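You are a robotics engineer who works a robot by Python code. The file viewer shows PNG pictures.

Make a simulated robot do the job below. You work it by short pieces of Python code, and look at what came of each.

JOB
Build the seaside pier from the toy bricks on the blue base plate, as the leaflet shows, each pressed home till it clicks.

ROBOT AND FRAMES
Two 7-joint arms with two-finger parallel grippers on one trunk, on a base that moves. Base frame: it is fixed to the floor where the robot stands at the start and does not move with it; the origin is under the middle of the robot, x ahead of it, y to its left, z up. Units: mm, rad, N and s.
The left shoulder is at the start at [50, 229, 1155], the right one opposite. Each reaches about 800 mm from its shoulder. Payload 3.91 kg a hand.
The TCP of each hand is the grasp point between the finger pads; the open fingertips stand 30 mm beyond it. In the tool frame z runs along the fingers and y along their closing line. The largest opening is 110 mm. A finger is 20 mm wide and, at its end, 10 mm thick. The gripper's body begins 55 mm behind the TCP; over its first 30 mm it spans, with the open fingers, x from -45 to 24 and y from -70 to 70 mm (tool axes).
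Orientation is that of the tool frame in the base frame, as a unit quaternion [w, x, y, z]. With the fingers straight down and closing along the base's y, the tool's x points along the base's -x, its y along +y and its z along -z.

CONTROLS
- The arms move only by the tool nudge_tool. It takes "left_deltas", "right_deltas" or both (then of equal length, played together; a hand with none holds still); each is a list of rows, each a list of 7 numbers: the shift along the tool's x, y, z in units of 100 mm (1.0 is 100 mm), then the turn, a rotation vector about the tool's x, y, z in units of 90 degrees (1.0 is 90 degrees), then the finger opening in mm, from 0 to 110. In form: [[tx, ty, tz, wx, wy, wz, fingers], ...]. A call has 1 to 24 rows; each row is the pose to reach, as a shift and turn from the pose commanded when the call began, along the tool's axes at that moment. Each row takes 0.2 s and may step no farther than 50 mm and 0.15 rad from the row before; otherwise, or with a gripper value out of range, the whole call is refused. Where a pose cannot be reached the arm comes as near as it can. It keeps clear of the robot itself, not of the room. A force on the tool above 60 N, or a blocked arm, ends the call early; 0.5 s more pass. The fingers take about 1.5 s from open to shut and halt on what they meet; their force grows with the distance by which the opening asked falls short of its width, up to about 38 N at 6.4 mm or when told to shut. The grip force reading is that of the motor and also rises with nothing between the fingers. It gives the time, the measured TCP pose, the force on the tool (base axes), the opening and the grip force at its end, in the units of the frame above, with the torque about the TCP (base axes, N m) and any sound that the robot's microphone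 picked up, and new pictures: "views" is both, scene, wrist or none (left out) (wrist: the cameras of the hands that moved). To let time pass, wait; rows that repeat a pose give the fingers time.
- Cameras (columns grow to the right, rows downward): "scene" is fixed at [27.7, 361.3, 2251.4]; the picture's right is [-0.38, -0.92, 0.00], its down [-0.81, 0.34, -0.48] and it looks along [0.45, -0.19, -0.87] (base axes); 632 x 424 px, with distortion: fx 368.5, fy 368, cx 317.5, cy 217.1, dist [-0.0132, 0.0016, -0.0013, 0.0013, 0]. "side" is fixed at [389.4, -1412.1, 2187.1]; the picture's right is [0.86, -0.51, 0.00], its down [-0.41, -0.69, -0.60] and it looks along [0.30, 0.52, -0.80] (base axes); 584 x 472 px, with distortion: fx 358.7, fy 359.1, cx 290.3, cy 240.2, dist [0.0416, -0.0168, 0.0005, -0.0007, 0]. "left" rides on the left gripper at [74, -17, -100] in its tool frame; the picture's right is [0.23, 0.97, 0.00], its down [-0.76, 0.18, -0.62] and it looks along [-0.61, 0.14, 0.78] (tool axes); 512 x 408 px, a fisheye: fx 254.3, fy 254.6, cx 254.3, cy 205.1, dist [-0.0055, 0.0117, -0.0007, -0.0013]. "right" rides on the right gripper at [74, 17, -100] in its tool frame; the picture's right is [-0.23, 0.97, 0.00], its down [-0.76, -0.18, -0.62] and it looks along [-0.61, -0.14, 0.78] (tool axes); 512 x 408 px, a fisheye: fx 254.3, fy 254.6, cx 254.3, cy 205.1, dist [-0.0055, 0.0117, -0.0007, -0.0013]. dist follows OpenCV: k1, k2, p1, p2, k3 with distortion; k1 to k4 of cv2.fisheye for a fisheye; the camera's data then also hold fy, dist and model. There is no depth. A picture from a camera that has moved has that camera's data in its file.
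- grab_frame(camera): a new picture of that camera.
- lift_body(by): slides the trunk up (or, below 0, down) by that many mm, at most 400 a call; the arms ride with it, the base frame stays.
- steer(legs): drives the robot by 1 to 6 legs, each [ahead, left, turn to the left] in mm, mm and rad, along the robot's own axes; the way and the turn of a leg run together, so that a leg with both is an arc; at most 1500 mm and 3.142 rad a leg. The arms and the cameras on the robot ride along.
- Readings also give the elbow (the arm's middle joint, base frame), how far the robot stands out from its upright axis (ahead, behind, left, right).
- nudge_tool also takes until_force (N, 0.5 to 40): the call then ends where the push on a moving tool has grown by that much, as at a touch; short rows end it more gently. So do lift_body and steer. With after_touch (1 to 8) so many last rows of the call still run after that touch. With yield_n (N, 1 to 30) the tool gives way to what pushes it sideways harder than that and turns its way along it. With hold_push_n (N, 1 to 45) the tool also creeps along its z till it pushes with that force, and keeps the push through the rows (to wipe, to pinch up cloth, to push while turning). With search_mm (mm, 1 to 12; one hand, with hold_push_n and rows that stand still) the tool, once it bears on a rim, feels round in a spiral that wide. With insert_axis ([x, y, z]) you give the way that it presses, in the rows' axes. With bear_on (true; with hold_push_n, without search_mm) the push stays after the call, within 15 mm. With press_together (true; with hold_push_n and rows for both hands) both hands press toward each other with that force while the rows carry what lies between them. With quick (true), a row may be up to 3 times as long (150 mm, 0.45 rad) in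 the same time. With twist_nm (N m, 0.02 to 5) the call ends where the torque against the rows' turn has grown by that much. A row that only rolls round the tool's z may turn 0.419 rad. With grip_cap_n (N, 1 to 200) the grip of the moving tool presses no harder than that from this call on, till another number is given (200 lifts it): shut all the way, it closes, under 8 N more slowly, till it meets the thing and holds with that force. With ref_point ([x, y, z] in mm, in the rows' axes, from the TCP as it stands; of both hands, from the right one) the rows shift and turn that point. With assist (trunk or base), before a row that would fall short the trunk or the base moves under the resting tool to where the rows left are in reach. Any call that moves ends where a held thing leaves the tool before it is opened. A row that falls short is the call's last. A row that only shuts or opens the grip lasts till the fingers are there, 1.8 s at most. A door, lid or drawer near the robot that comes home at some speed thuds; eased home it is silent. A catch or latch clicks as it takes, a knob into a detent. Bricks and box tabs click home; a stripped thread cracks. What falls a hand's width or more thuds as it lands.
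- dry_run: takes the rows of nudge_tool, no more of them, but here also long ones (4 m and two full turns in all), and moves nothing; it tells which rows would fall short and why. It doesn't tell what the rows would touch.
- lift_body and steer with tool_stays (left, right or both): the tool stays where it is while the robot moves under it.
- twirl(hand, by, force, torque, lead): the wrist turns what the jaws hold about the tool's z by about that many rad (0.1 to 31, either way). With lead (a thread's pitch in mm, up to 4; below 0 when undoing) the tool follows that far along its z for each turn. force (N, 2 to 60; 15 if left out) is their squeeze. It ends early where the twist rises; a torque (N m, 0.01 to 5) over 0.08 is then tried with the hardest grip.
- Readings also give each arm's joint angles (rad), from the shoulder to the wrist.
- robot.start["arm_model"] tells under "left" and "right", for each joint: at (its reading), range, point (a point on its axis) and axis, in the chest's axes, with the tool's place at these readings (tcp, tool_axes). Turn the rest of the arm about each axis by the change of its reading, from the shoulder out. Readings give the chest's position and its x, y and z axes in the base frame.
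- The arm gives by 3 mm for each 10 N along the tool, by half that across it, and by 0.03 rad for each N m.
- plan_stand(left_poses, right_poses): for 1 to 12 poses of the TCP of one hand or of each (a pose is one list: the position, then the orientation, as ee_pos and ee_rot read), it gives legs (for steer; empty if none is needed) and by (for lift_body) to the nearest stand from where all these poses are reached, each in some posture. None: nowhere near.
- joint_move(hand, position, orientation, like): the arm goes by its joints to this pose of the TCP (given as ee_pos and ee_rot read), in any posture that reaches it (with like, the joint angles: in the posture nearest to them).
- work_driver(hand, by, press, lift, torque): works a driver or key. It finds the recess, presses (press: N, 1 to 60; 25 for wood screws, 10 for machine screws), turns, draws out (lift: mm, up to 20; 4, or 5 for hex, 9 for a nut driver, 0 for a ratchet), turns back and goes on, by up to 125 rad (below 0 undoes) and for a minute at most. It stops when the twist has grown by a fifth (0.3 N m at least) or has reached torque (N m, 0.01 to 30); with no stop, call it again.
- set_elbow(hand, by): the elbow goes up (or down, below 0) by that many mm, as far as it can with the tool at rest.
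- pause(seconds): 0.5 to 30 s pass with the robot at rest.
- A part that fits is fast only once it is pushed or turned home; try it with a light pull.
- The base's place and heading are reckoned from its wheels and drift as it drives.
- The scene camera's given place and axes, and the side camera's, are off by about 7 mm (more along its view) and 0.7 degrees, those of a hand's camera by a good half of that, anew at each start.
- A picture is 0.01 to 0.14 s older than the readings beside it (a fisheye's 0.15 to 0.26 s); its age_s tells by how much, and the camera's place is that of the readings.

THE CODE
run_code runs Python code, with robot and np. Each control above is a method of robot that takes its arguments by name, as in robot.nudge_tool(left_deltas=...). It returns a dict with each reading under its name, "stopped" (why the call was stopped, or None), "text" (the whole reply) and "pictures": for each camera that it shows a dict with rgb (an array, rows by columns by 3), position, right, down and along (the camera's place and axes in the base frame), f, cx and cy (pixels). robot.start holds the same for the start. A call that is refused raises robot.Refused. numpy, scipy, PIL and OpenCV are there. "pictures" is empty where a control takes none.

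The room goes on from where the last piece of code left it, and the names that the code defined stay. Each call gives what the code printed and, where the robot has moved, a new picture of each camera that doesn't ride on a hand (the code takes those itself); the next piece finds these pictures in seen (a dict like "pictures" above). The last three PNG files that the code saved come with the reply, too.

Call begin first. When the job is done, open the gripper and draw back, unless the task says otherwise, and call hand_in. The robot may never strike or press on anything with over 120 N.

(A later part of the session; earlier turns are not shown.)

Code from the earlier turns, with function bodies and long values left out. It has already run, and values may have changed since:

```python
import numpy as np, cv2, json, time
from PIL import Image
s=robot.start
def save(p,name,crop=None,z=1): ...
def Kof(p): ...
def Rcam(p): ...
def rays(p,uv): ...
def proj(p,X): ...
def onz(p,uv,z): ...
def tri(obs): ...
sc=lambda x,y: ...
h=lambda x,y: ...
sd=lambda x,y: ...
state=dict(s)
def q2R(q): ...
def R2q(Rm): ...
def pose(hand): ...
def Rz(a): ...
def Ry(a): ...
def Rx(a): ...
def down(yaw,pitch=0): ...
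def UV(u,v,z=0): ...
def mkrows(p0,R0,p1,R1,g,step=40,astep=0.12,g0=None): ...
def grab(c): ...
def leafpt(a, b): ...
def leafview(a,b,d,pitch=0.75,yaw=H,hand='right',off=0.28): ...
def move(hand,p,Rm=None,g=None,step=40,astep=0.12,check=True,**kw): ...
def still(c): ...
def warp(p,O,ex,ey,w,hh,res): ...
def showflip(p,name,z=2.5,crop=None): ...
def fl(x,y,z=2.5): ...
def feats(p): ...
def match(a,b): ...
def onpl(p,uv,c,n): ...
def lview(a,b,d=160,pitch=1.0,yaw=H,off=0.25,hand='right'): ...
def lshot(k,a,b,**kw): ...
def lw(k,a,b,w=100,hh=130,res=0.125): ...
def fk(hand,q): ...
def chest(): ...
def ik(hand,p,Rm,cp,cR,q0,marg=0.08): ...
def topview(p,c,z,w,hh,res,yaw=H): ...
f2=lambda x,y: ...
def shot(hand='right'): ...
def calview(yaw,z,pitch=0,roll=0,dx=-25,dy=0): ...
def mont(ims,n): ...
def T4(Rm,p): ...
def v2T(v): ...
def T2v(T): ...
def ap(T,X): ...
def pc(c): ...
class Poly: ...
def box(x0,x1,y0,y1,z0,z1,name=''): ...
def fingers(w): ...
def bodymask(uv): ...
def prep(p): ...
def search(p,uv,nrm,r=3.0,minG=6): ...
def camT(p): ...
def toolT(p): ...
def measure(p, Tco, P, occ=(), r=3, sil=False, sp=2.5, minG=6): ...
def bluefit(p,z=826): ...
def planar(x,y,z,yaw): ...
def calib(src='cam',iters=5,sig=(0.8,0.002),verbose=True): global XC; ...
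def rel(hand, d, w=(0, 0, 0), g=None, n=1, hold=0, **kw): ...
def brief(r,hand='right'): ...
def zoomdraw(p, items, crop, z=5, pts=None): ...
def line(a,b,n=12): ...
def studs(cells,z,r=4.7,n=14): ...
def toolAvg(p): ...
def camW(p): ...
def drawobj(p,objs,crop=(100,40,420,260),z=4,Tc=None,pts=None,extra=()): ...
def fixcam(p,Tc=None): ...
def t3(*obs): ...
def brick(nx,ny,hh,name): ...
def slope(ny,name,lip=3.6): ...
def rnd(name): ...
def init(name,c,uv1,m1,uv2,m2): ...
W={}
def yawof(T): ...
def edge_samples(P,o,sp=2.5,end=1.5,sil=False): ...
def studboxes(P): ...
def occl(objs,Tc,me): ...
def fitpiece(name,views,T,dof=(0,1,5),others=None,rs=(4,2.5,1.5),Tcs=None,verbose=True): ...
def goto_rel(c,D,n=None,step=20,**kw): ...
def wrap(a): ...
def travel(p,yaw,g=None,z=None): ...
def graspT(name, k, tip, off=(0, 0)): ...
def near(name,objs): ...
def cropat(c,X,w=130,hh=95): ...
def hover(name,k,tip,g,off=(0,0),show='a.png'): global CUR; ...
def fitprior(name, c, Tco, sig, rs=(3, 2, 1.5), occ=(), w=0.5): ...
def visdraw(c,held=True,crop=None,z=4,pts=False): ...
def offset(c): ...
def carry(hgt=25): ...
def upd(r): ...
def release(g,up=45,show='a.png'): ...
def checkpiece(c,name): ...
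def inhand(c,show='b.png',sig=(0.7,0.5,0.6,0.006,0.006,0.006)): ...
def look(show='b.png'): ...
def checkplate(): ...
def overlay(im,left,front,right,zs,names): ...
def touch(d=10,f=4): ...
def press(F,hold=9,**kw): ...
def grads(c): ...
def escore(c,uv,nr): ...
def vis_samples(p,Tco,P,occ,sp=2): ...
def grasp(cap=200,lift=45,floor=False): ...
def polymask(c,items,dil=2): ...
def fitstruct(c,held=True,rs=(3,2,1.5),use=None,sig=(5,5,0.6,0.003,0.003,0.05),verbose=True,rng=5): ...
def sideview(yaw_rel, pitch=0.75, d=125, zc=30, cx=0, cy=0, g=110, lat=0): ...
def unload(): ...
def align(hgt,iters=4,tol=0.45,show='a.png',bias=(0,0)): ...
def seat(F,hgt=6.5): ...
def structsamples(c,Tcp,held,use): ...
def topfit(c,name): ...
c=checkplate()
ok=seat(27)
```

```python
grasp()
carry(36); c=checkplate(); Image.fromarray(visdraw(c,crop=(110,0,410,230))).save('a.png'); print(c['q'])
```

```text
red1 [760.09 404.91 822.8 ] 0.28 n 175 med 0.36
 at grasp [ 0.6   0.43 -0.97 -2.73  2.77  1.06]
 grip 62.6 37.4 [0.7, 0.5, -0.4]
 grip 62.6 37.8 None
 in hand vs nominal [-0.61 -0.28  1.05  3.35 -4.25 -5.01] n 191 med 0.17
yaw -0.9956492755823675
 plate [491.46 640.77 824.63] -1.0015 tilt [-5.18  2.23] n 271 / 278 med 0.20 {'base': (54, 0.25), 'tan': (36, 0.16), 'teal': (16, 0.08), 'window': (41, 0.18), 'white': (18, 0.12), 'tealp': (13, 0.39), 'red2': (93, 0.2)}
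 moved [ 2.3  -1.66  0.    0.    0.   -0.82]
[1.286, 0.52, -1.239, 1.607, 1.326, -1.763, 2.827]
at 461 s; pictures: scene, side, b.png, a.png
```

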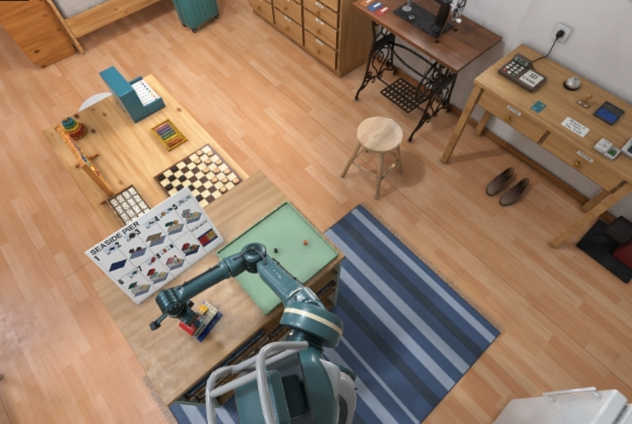

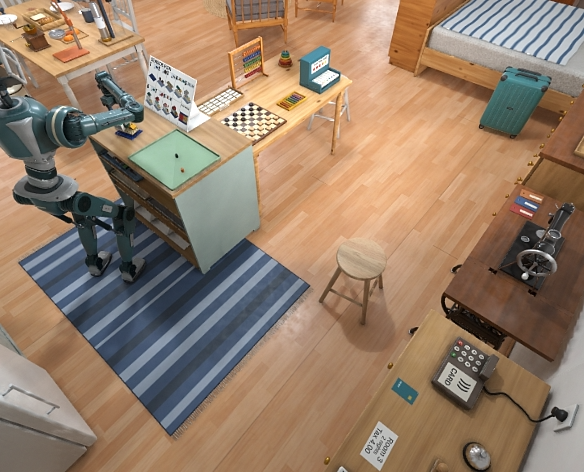

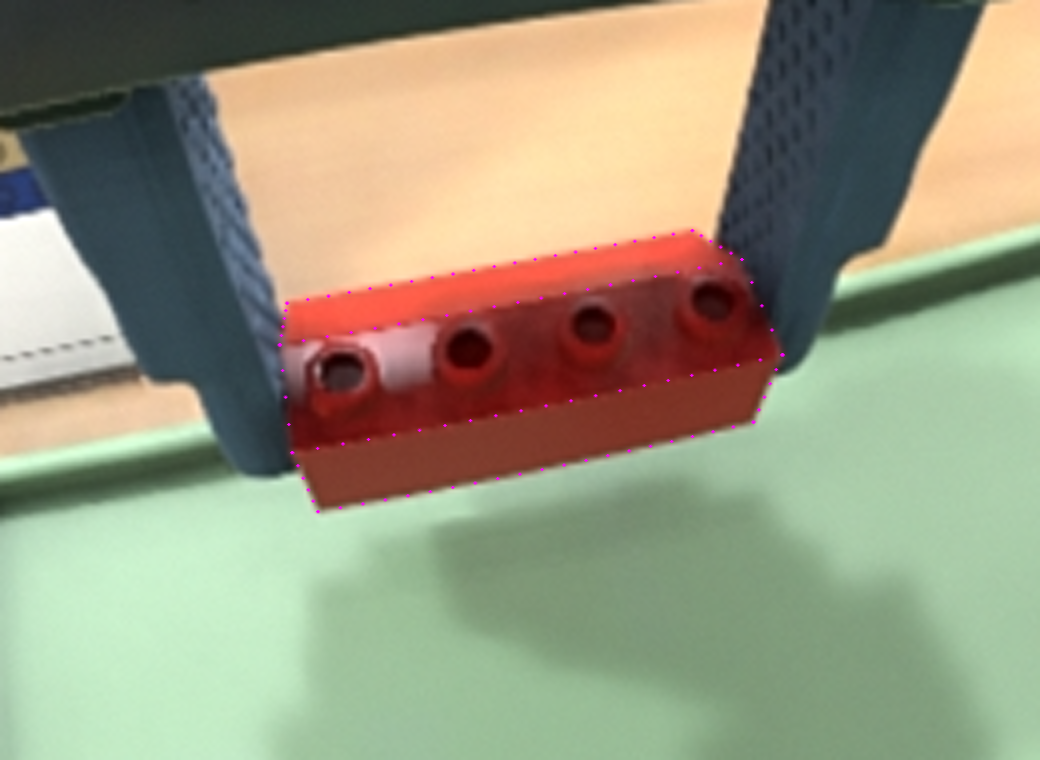

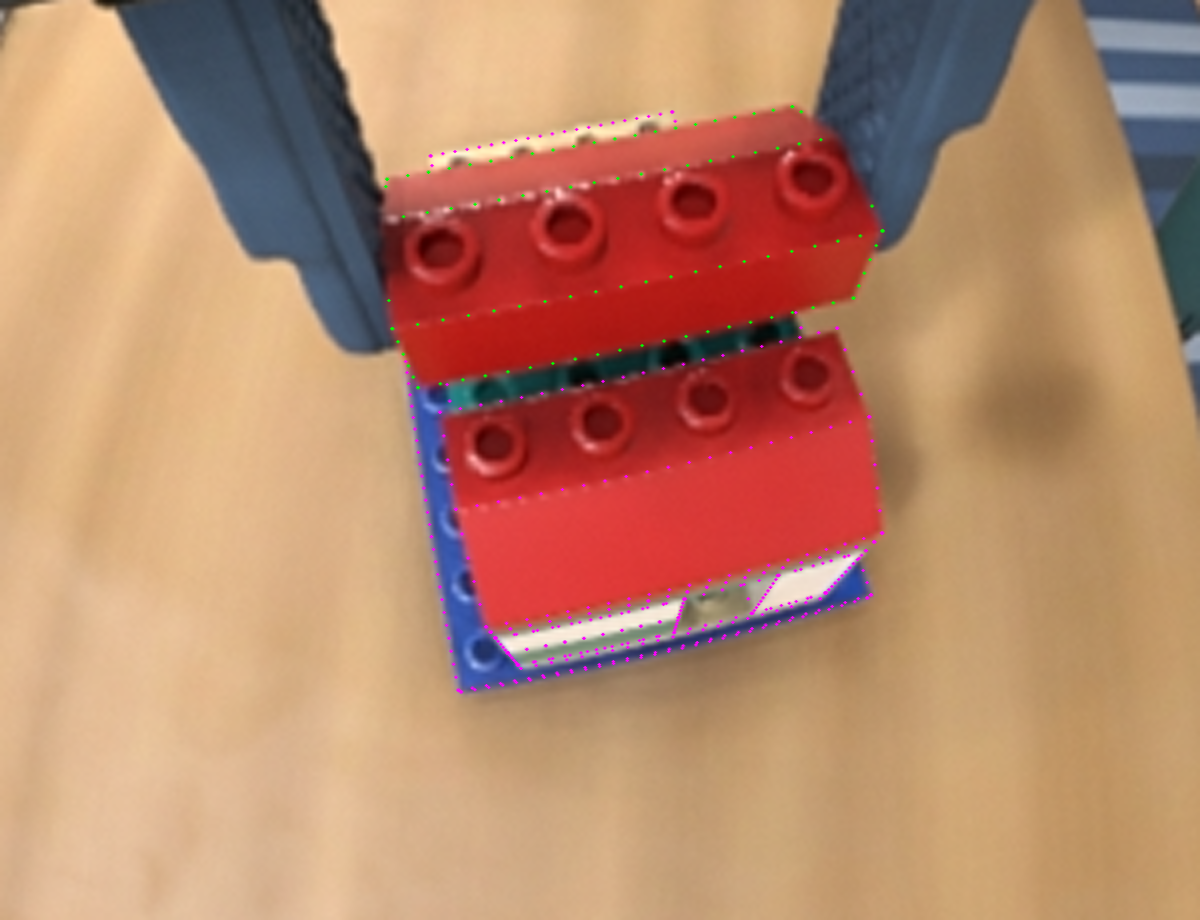

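```python
align(26,show=None,bias=(2.2,0),tol=0.6)
_inhand=inhand
FROZEN=True
def inhand(c,show='b.png',**kw):
    if FROZEN: return
    _inhand(c,show,**kw)
o=offset(CUR['c'])
r=rel('right',[0,0,o[2]-7],n=10,until_force=4); print(r['stopped'])
o=look('a.png')
```

```text
in hand vs nominal [-0.87 -0.11  1.05  0.38 -7.57  0.78] n 184 med 0.31
 plate [491.44 640.67 824.47] -1.0015 tilt [-5.54  1.84] n 274 / 278 med 0.19 
 offset [ -2.65   1.21  34.64   6.73 -11.35   6.36]
 in hand vs nominal [-0.78 -0.22  0.97  0.48 -8.75  0.27] n 193 med 0.33
 plate [490.49 639.93 824.47] -1.0033 tilt [-5.23  0.87] n 270 / 273 med 0.23 
 offset [ 1.79 -0.37 25.97  2.63 -4.4  -1.62]
None
 plate [490.39 640.24 824.83] -1.0025 tilt [-4.88  0.7 ] n 278 / 291 med 0.25 
 offset [ 1.82 -0.27  7.46  2.6  -4.62 -2.78]
at 466 s; pictures: scene, side, a.png
```

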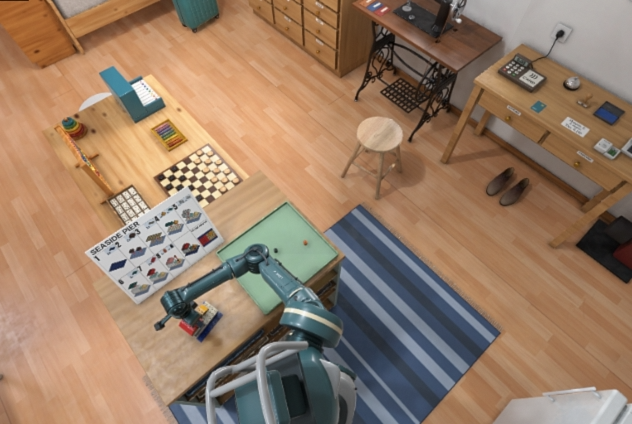

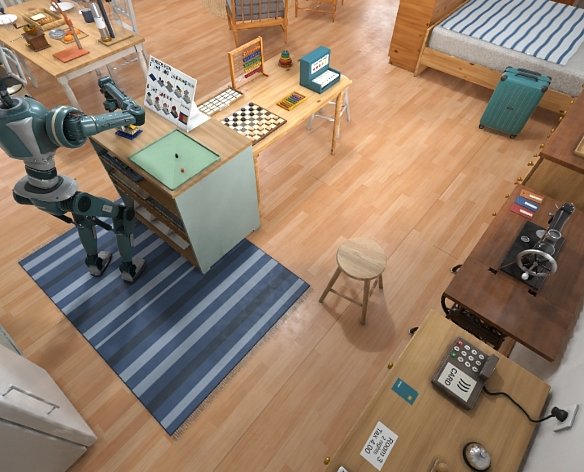

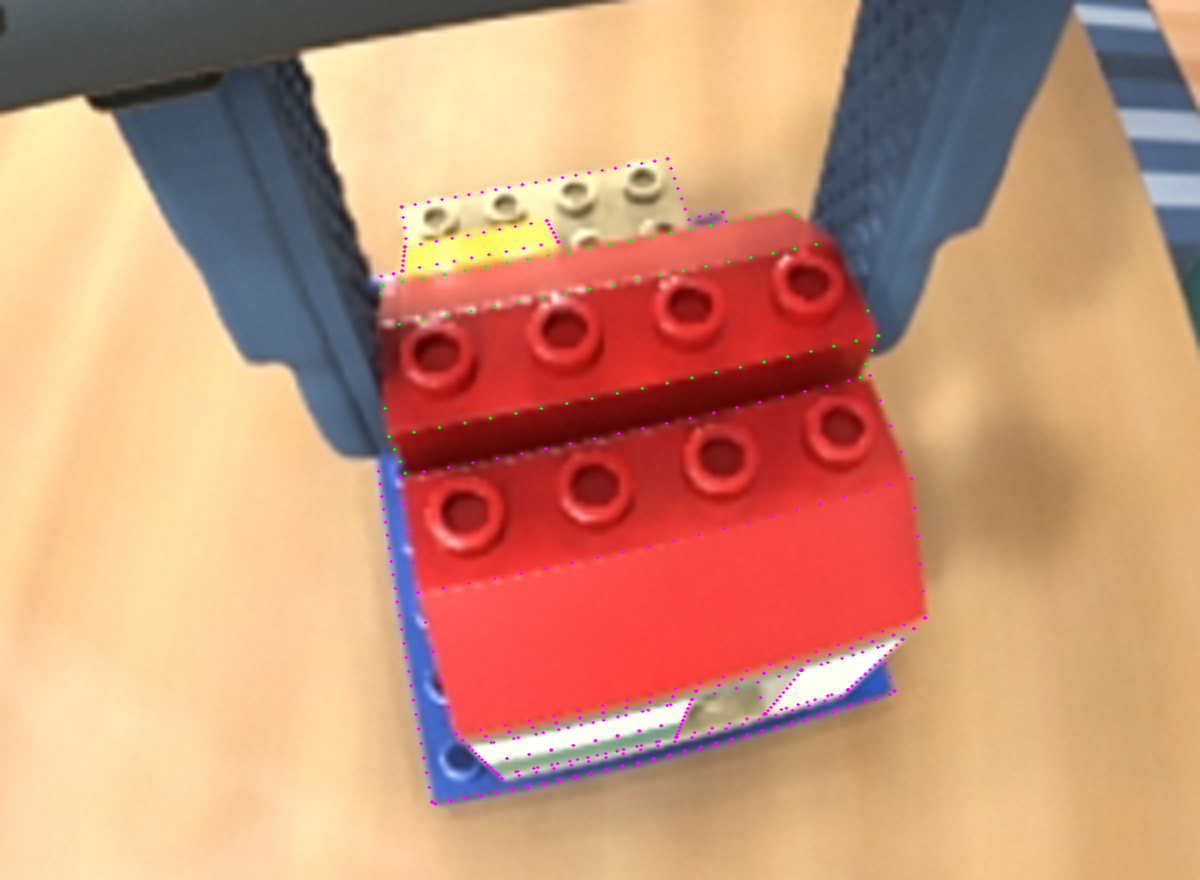

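```python
align(6.5,show=None,bias=(0.15,0)); touch(); o=look(None)
ok=False
if np.hypot(o[0],o[1])<0.9 and o[2]<5:
    r=press(27); o=look(); ok=bool(r.get('heard')) and abs(o[2])<1.2
print(ok)
if ok:
    release(76,up=45,show='b.png'); FROZEN=False
```

```text
plate [490.5  640.23 824.76] -1.002 tilt [-5.08  0.75] n 278 / 292 med 0.24 
 offset [ 1.75 -0.37  7.56  2.8  -4.63 -3.27]
 plate [491.27 639.65 824.51] -1.0001 tilt [-5.91  2.17] n 318 / 325 med 0.26 
 offset [ 0.52  0.01  6.36  2.27 -4.89  3.36]
 touch True [482.0, 653.4, 930.4] [-0.6, 0.4, 1.0] None
 plate [489.72 639.56 824.27] -1.0032 tilt [-5.69  0.89] n 323 / 330 med 0.22 
 offset [ 0.16  0.07  3.35  1.35 -5.18  6.35]
 press 27 pos [481.7, 655.2, 929.1] force [1.1, -4.6, 25.3] torque [-0.3, 0.08, 0.0] grip 62.6 HEARD: None stopped None
 plate [490.02 641.06 825.17] -1.001 tilt [-5.23  1.53] n 354 / 363 med 0.25 
 offset [ 0.14  0.05  0.18  3.91 -4.53  4.84]
False
at 473 s; pictures: scene, side, b.png
```

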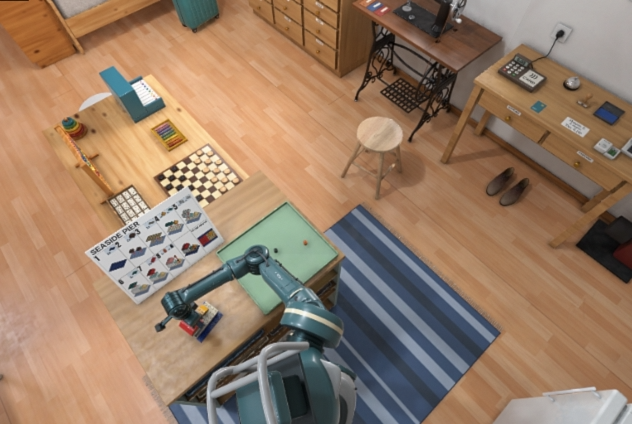

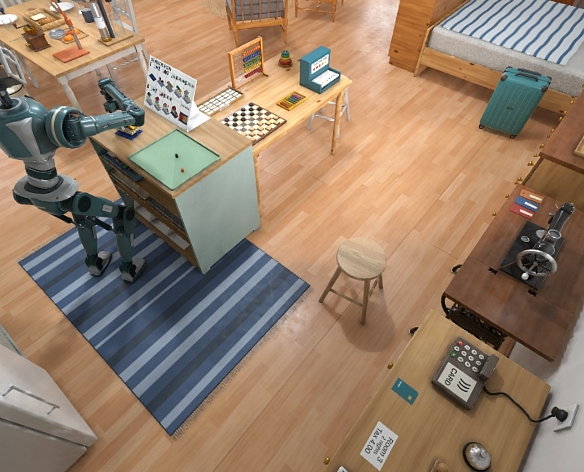

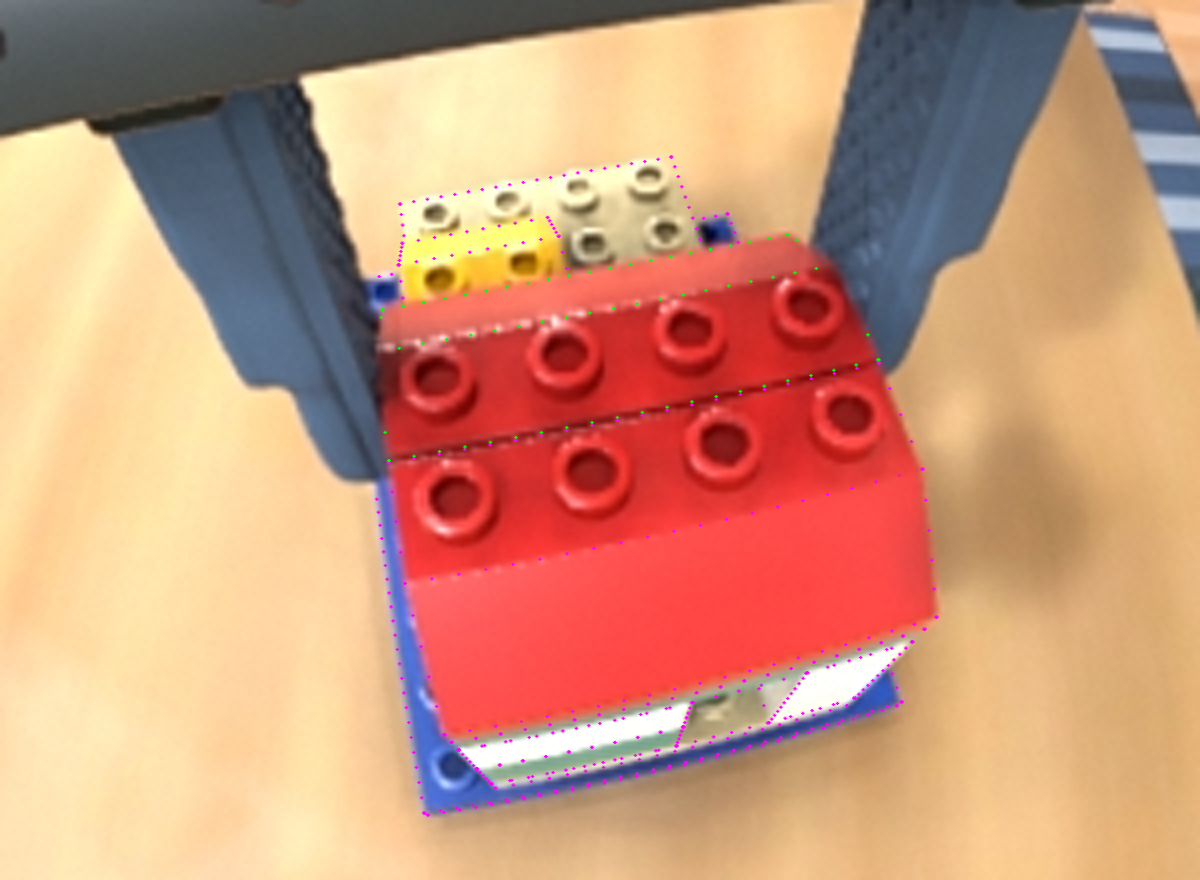

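```python
def upd(r):
    if r.get('heard'): print('   [heard at %.1f s: %s]'%(r.get('time_s',0),r['heard']))
    for k,v in r.items():
        if k!='pictures' and (k in s or k.endswith('mean force')): state[k]=v
    return r
print(state['text'])
r=press(34,hold=12); o=look()
```

```text
time_s: 473.1
left_ee_pos: [-20.4, 864.0, 1140.6]
left_ee_rot: [0.001, -0.394, 0.919, 0.001]
left_contact_force: [-0.2, -0.7, 0.6]
left_mean force: [0.26, 0.07, -0.09]
left_torque: [-0.02, -0.02, -0.03]
left_grip_width: 109.9
left_grasp_force: 0.1
left_joint angles: [0.349, 1.958, 0.012, 2.142, 2.084, -1.676, 0.532]
left_elbow: [-300.3, 765.8, 1289.0]
right_ee_pos: [481.7, 655.2, 929.1]
right_ee_rot: [-0.003, 0.478, 0.878, 0.001]
right_contact_force: [0.7, -2.6, 26.0]
right_mean force: [1.06, -4.06, 26.55]
right_torque: [-0.29, 0.1, 0.01]
right_grip_width: 62.6
right_grasp_force: 38.3
right_joint angles: [1.22, 0.529, -1.255, 1.599, 1.276, -1.703, 2.806]
right_elbow: [536.0, 360.7, 1083.9]
trunk travel left (down, up): [-392.0, 111.0]
robot x, y, heading: [54.6, 392.3, 0.808]
stands out: [548.0, 295.0, 588.0, 438.0]
chest position: [52.3, 387.9, 1172.2]
chest axes: [[0.6904, 0.7235, 0.0023], [-0.7235, 0.6904, -0.0002], [-0.0018, -0.0015, 1.0]]
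   [heard at 475.9 s: click]
 press 34 pos [481.7, 655.4, 928.6] force [2.2, -4.9, 32.5] torque [-0.46, 0.21, 0.0] grip 62.6 HEARD: click stopped None
 plate [489.92 641.22 825.07] -1.0009 tilt [-5.04  2.54] n 366 / 369 med 0.23 
 offset [ 0.04  0.07 -0.23  1.34 -4.94  4.53]
at 476 s; pictures: scene, side, b.png
```

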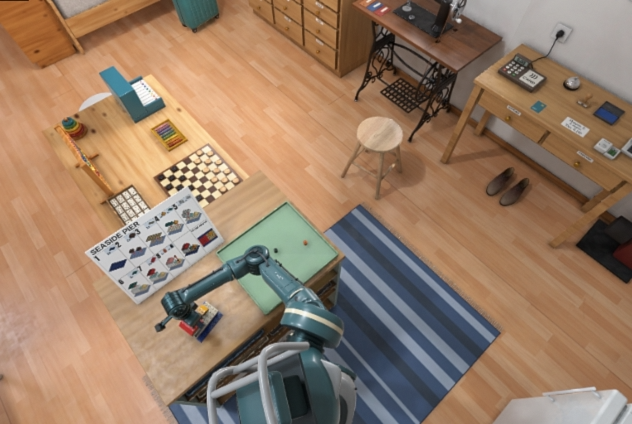

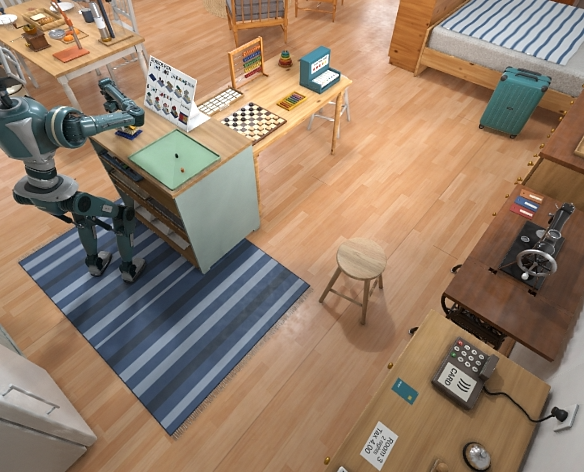

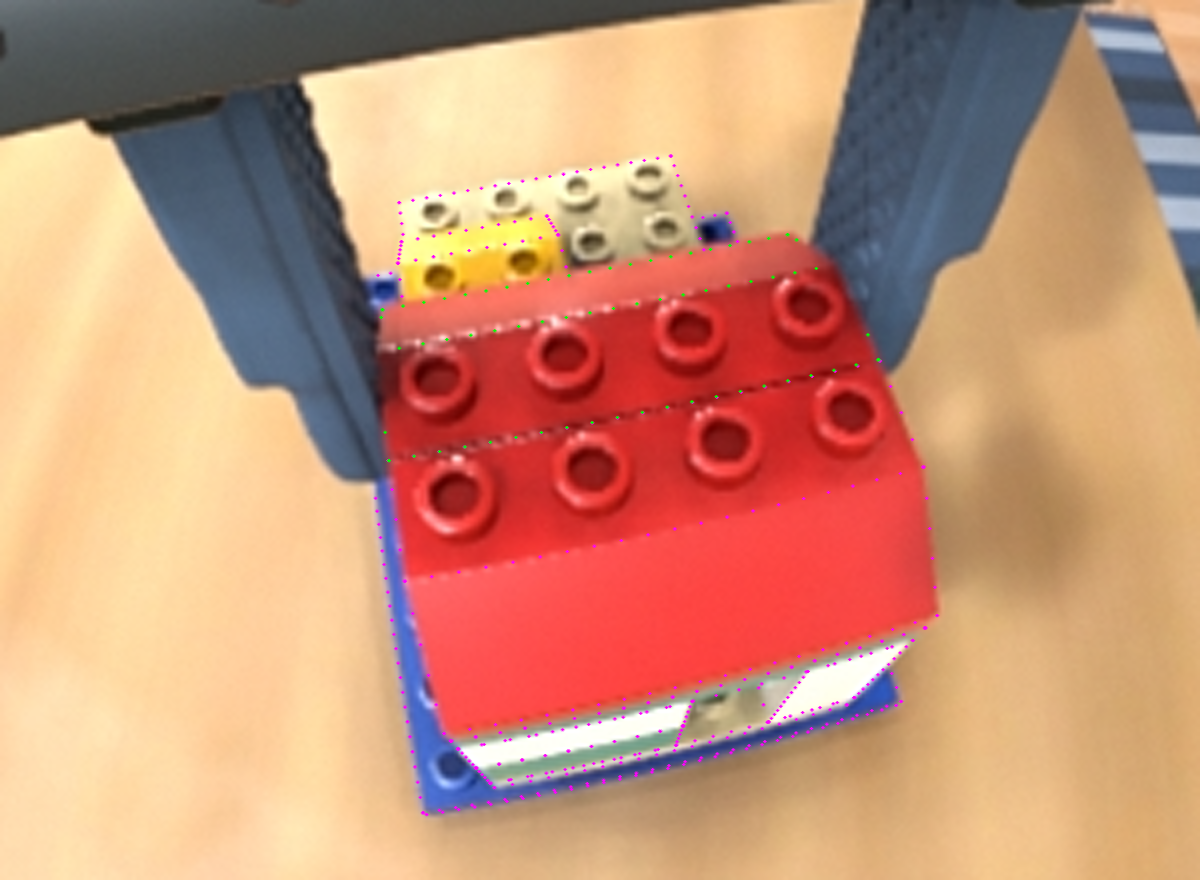

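```python
release(76,up=45,show='c.png'); FROZEN=False
W['black']=planar(*W['black'][:3,3],0.58-np.pi/2); W['orange']=planar(*W['orange'][:3,3],0.58-np.pi/2)
hover('black',1,6.0,32)
```

```text
force [0.03, 0.21, -0.32]
{'time_s': 481.4, 'ee_pos': [482.4, 653.5, 928.7], 'contact_force': [0.5, -0.3, 0.0], 'mean force': [0.04, 0.06, 0.09], 'torque': [0.02, -0.01, 0.0], 'grip_width': 76.7, 'grasp_force': 0.0}
 plate [490.83 639.35 824.23] -1.0031 tilt [-5.25  1.89] n 453 / 462 med 0.28 {'base': (89, 0.32), 'tan': (54, 0.18), 'teal': (18, 0.17), 'yellow': (73, 0.29), 'window': (33, 0.34), 'white': (18, 0.22), 'tealp': (12, 0.43), 'red2': (64, 0.22), 'red1': (92, 0.41)}
  red1 vs its place [  0.16   0.08   0.    -0.84 -37.02   3.02] 130 0.12
black [657.44 280.3  822.8 ] -0.991 n 50 med 0.27
 err [-1.62 -0.35 11.13  1.77 -1.    0.4 ]
black [657.29 281.18 822.8 ] -0.991 n 50 med 0.23
 err [ 0.08  0.26 -1.27  2.05 -1.34  0.36]
black [657.54 279.4  822.8 ] -0.991 n 47 med 0.24
 to grasp [ 0.13  0.13 28.95  1.81 -0.98  0.44] [1.005, 1.628, -1.337, 1.782, 1.532, -1.241, 0.393]
at 492 s; pictures: scene, side, c.png, a.png
```

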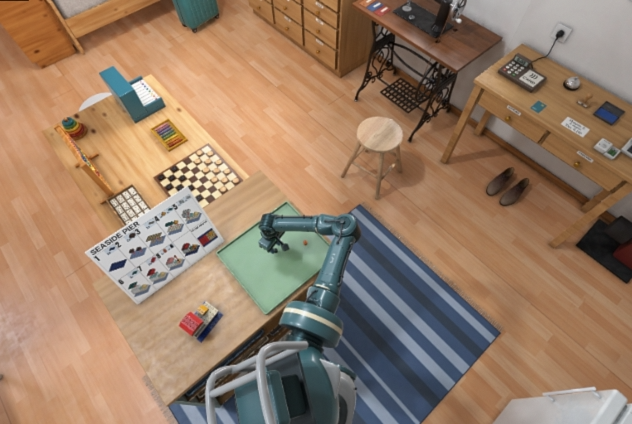

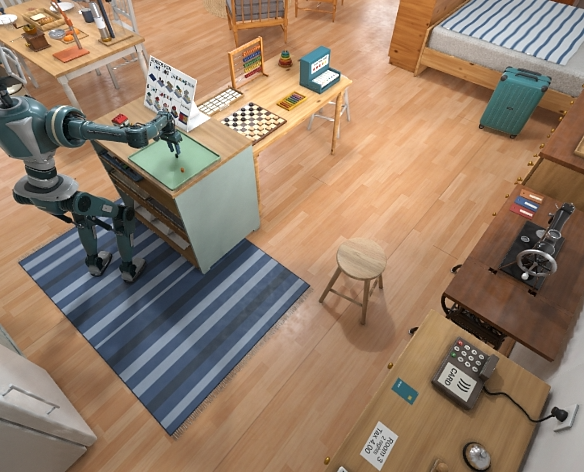

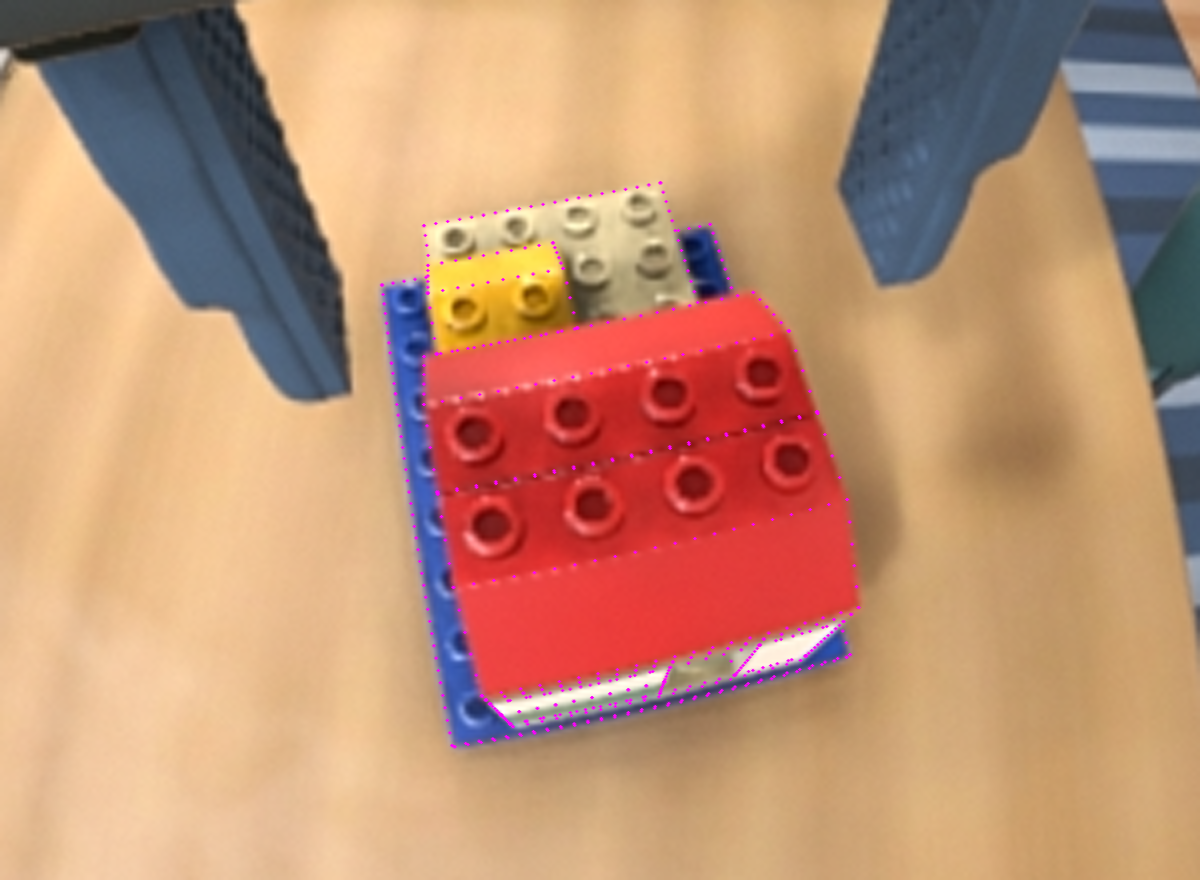

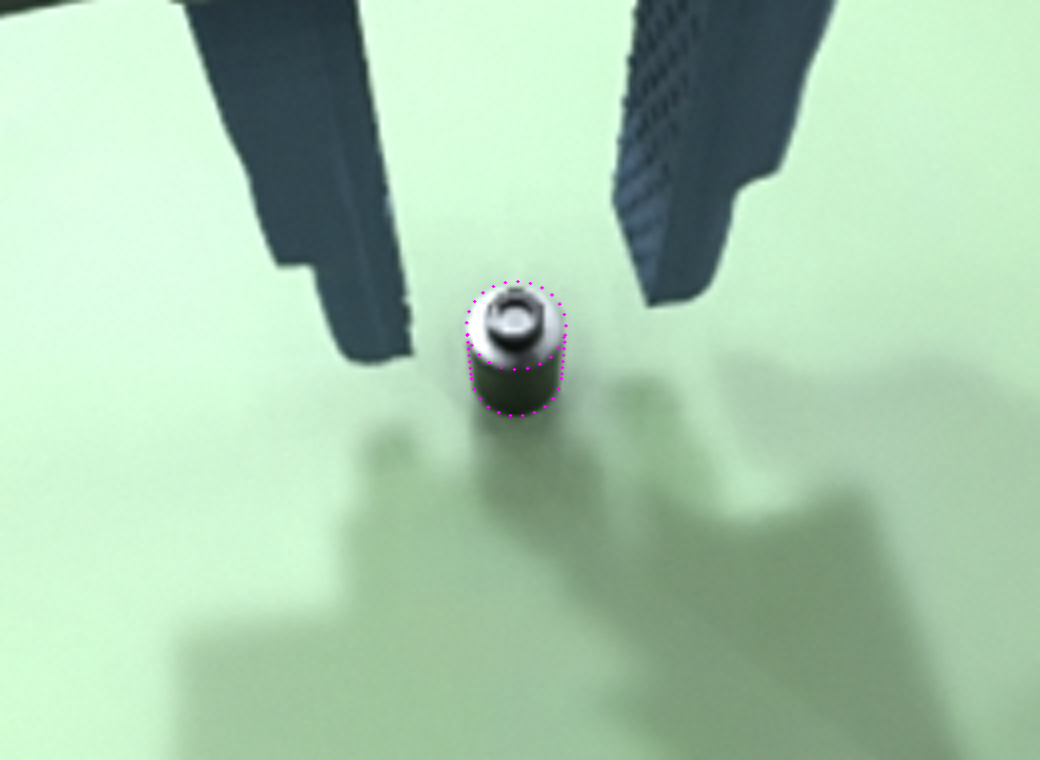

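```python
grasp()
carry(25); c=checkplate(); Image.fromarray(visdraw(c)).save('a.png'); print(c['q'])
```

```text
black [657.2  280.49 822.8 ] -0.991 n 50 med 0.47
 at grasp [ 0.15 -0.03  0.04 -5.31  2.17 -6.02]
 grip 14.7 38.3 [-0.6, -0.2, -0.2]
 grip 14.7 37.7 None
 in hand vs nominal [ 0.18  0.02  0.06 -0.28  0.34 -0.  ] n 17 med 0.37
yaw 0.5676705553656402
 plate [491.77 640.76 825.02] -1.0011 tilt [-3.82  0.59] n 521 / 529 med 0.24 {'base': (87, 0.9), 'tan': (78, 0.42), 'teal': (38, 0.23), 'yellow': (15, 0.44), 'window': (97, 0.11), 'white': (31, 0.16), 'tealp': (75, 0.13), 'red2': (48, 0.53), 'red1': (52, 0.21)}
 moved [-0.68  1.55  0.    0.    0.    2.01]
[1.197, 0.789, -1.325, 1.84, 1.309, -1.618, 1.257]
at 503 s; pictures: scene, side, b.png, a.png
```

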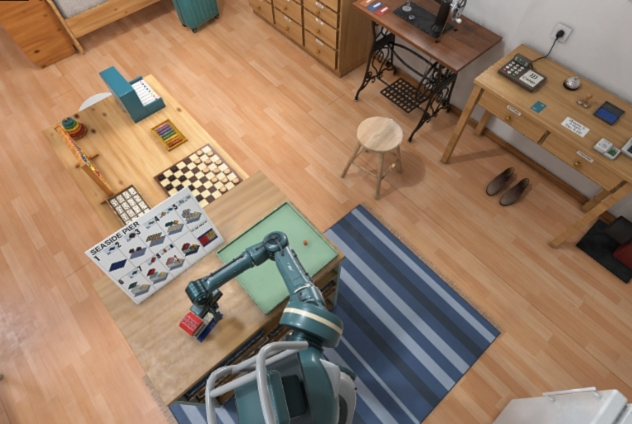

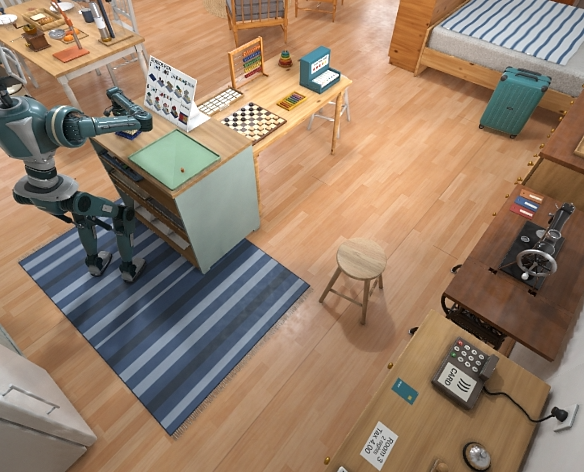

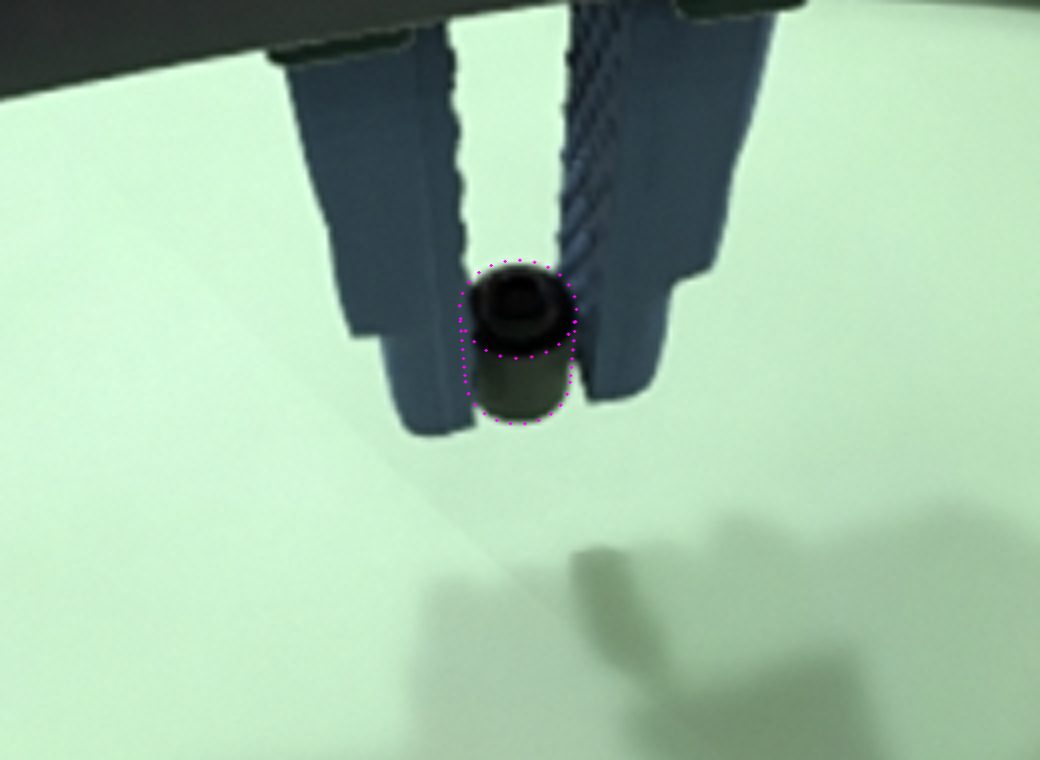

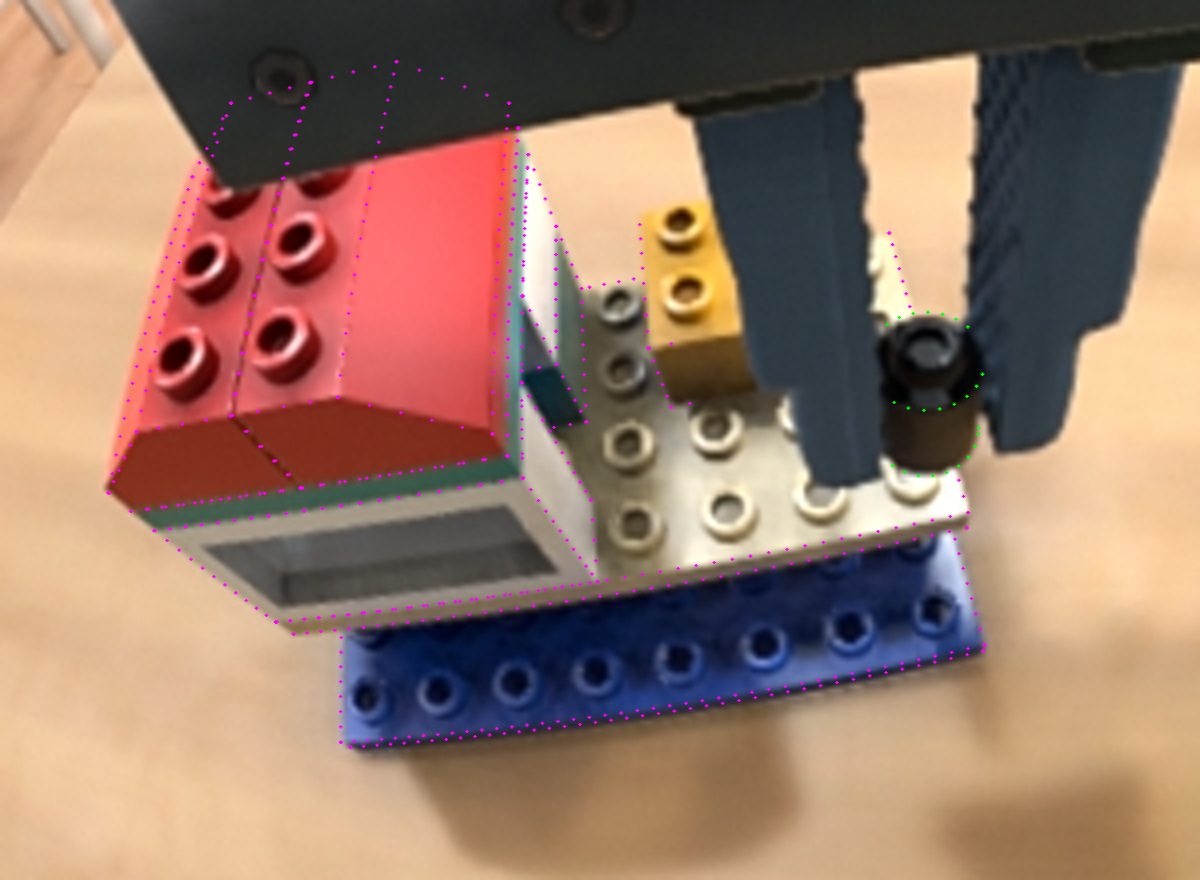

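```python
FROZEN=True
_fs=fitstruct
USE=['base','tan','yellow','window','teal']
def fitstruct(c,**kw):
    kw.setdefault('use',USE); return _fs(c,**kw)
align(6.5,show='a.png',tol=0.4); r=touch(10,2.5); o=look(None)
if np.hypot(o[0],o[1])<0.8 and o[2]<5:
    r=press(10,hold=14); o=look()
```

```text
plate [491.44 640.45 824.87] -1.0034 tilt [-6.77 -0.2 ] n 320 / 327 med 0.24 
 offset [ 1.38 -3.4  24.33  9.78 -3.32 -1.82]
 plate [491.31 641.62 824.86] -1.0027 tilt [-6.43 -0.2 ] n 428 / 436 med 0.20 
 offset [ 0.18  0.    7.11  5.19  4.51 -2.07]
 touch True [501.1, 581.3, 889.0] [-0.1, -0.8, -0.2] None
 plate [491.14 640.55 824.08] -1.0028 tilt [-5.73  0.08] n 410 / 423 med 0.22 
 offset [-0.83  0.3   3.86  4.58  4.33 -2.35]
at 508 s; pictures: scene, side, a.png
```

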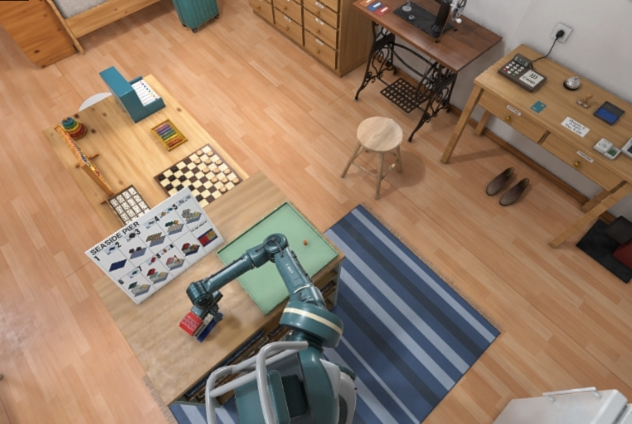

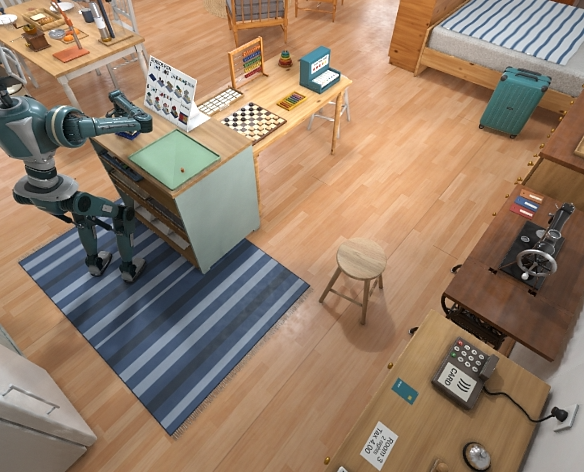

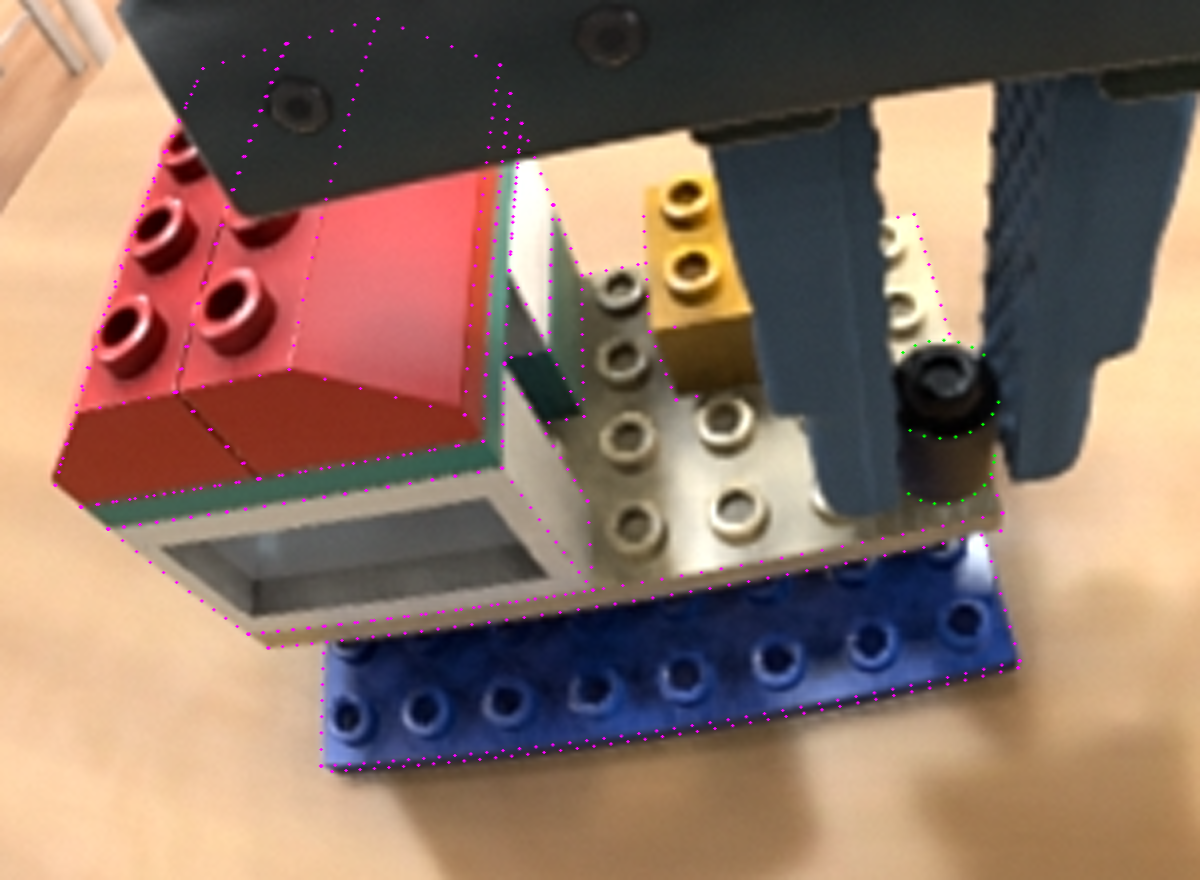

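```python
o=align(4.8,show=None,tol=0.45,iters=5)
if np.hypot(o[0],o[1])<0.7:
    r=press(10,hold=16); o=look()
```

```text
plate [491.12 640.58 824.11] -1.0029 tilt [-5.75  0.05] n 413 / 425 med 0.21 
 offset [-0.76  0.33  3.84  4.62  4.34 -2.31]
 plate [491.98 639.79 824.38] -1.0055 tilt [-6.1  -0.17] n 406 / 418 med 0.20 
 offset [-0.22 -0.45  5.02 -2.57 -1.19 -2.06]
 plate [491.51 640.08 824.24] -1.0045 tilt [-6.24 -0.6 ] n 426 / 432 med 0.22 
 offset [ 0.61  0.05  5.   -2.54 -1.49 -2.81]
 plate [491.56 641.28 825.19] -1.0058 tilt [-5.89  0.09] n 416 / 426 med 0.21 
 offset [-0.2   0.31  4.59  2.02  2.79  3.71]
   [heard at 514.8 s: click]
 press 10 pos [501.9, 581.1, 885.9] force [0.5, -2.2, 10.7] torque [0.0, 0.08, 0.01] grip 14.7 HEARD: click stopped None
 plate [491.06 640.72 824.64] -1.008 tilt [-6.44 -0.69] n 406 / 420 med 0.21 
 offset [ 0.12  0.65 -0.27  2.01  6.14  6.4 ]
at 515 s; pictures: scene, side, b.png
```

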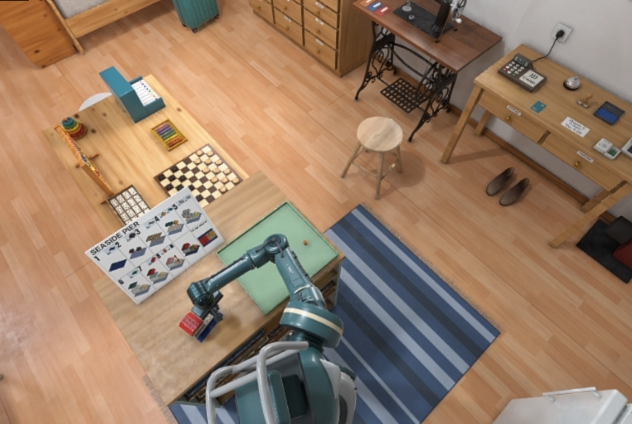

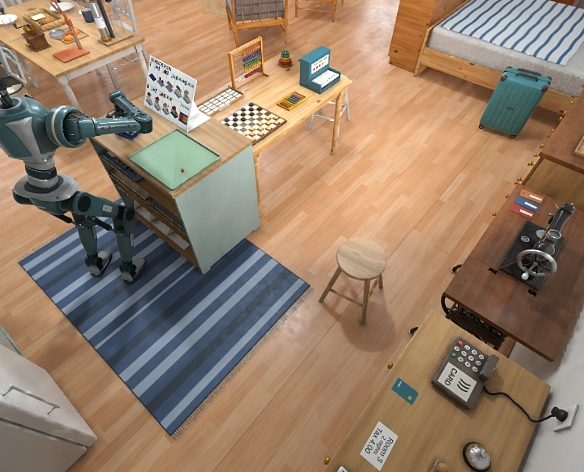

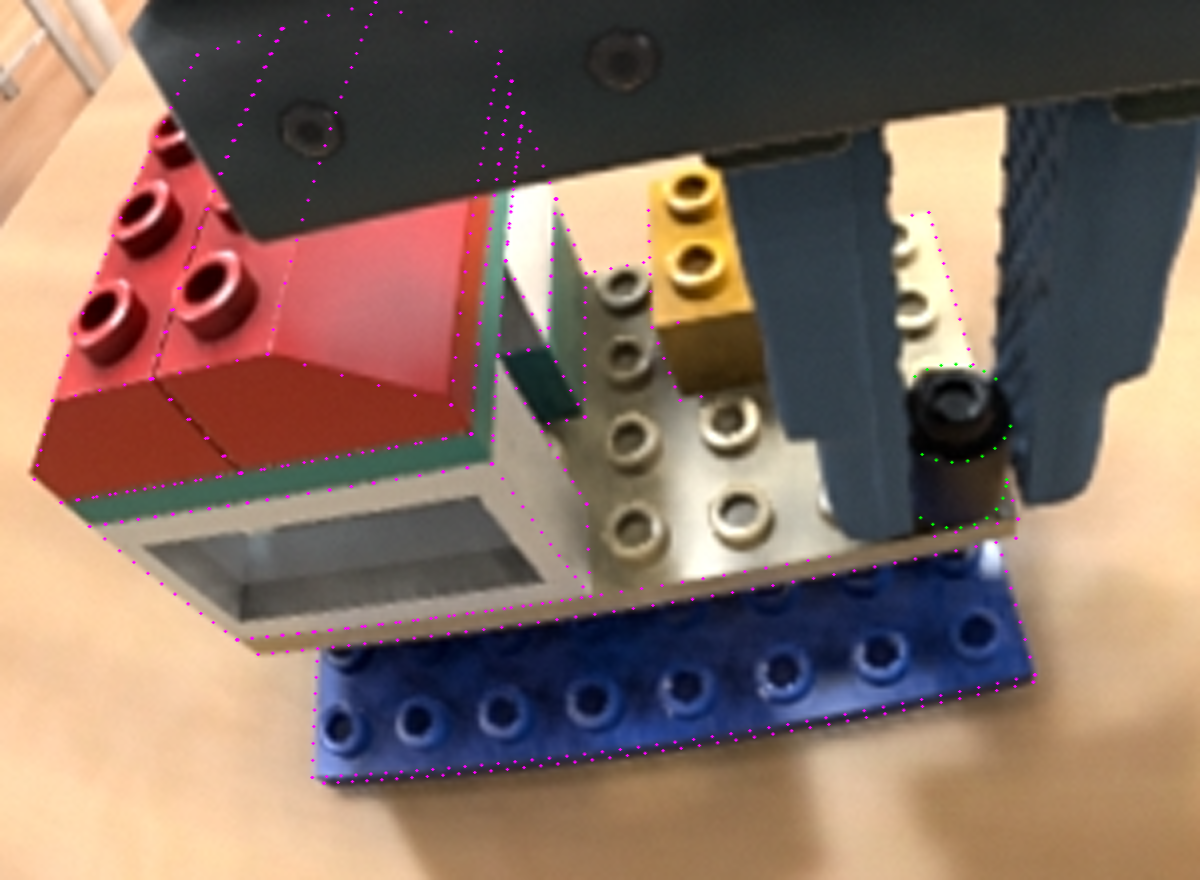

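```python
def unload():
    for i in range(4):
        r=upd(robot.pause(seconds=0.5)); f=r['right_mean force']
        if f[2]<5: break
        rel('right',[0,0,-0.2*f[2]])
    print(' force',f)
release(28,up=45,show='c.png'); FROZEN=False
hover('orange',1,6.0,32)
```

```text
force [0.67, -0.27, 2.42]
{'time_s': 518.4, 'ee_pos': [502.0, 581.0, 886.0], 'contact_force': [-0.1, -1.4, 3.5], 'mean force': [0.61, -0.31, 2.43], 'torque': [0.01, 0.03, -0.02], 'grip_width': 27.6, 'grasp_force': 0.0}
 plate [488.69 646.89 825.04] -1.0167 tilt [-6.02 -1.24] n 332 / 338 med 0.21 {'base': (86, 0.31), 'tan': (94, 0.15), 'teal': (44, 0.27), 'yellow': (5, 0.68), 'window': (103, 0.14)}
  black vs its place [ 0.15  0.72 -0.07  3.24  0.31 -0.  ] 46 0.32
orange [641.41 151.03 822.8 ] -0.991 n 50 med 0.15
 err [-0.31 -0.66 10.54 -3.68 -1.26  5.78]
orange [641.59 151.4  822.8 ] -0.991 n 50 med 0.19
 err [-1.19 -0.29  1.14  5.47 -8.07 -3.63]
orange [642.22 151.11 822.8 ] -0.991 n 50 med 0.22
 to grasp [ 1.54  0.31 28.21  1.15  4.41 -2.65] [1.131, 1.925, -1.587, 1.777, 1.639, -1.115, 0.066]
at 529 s; pictures: scene, side, c.png, a.png
```

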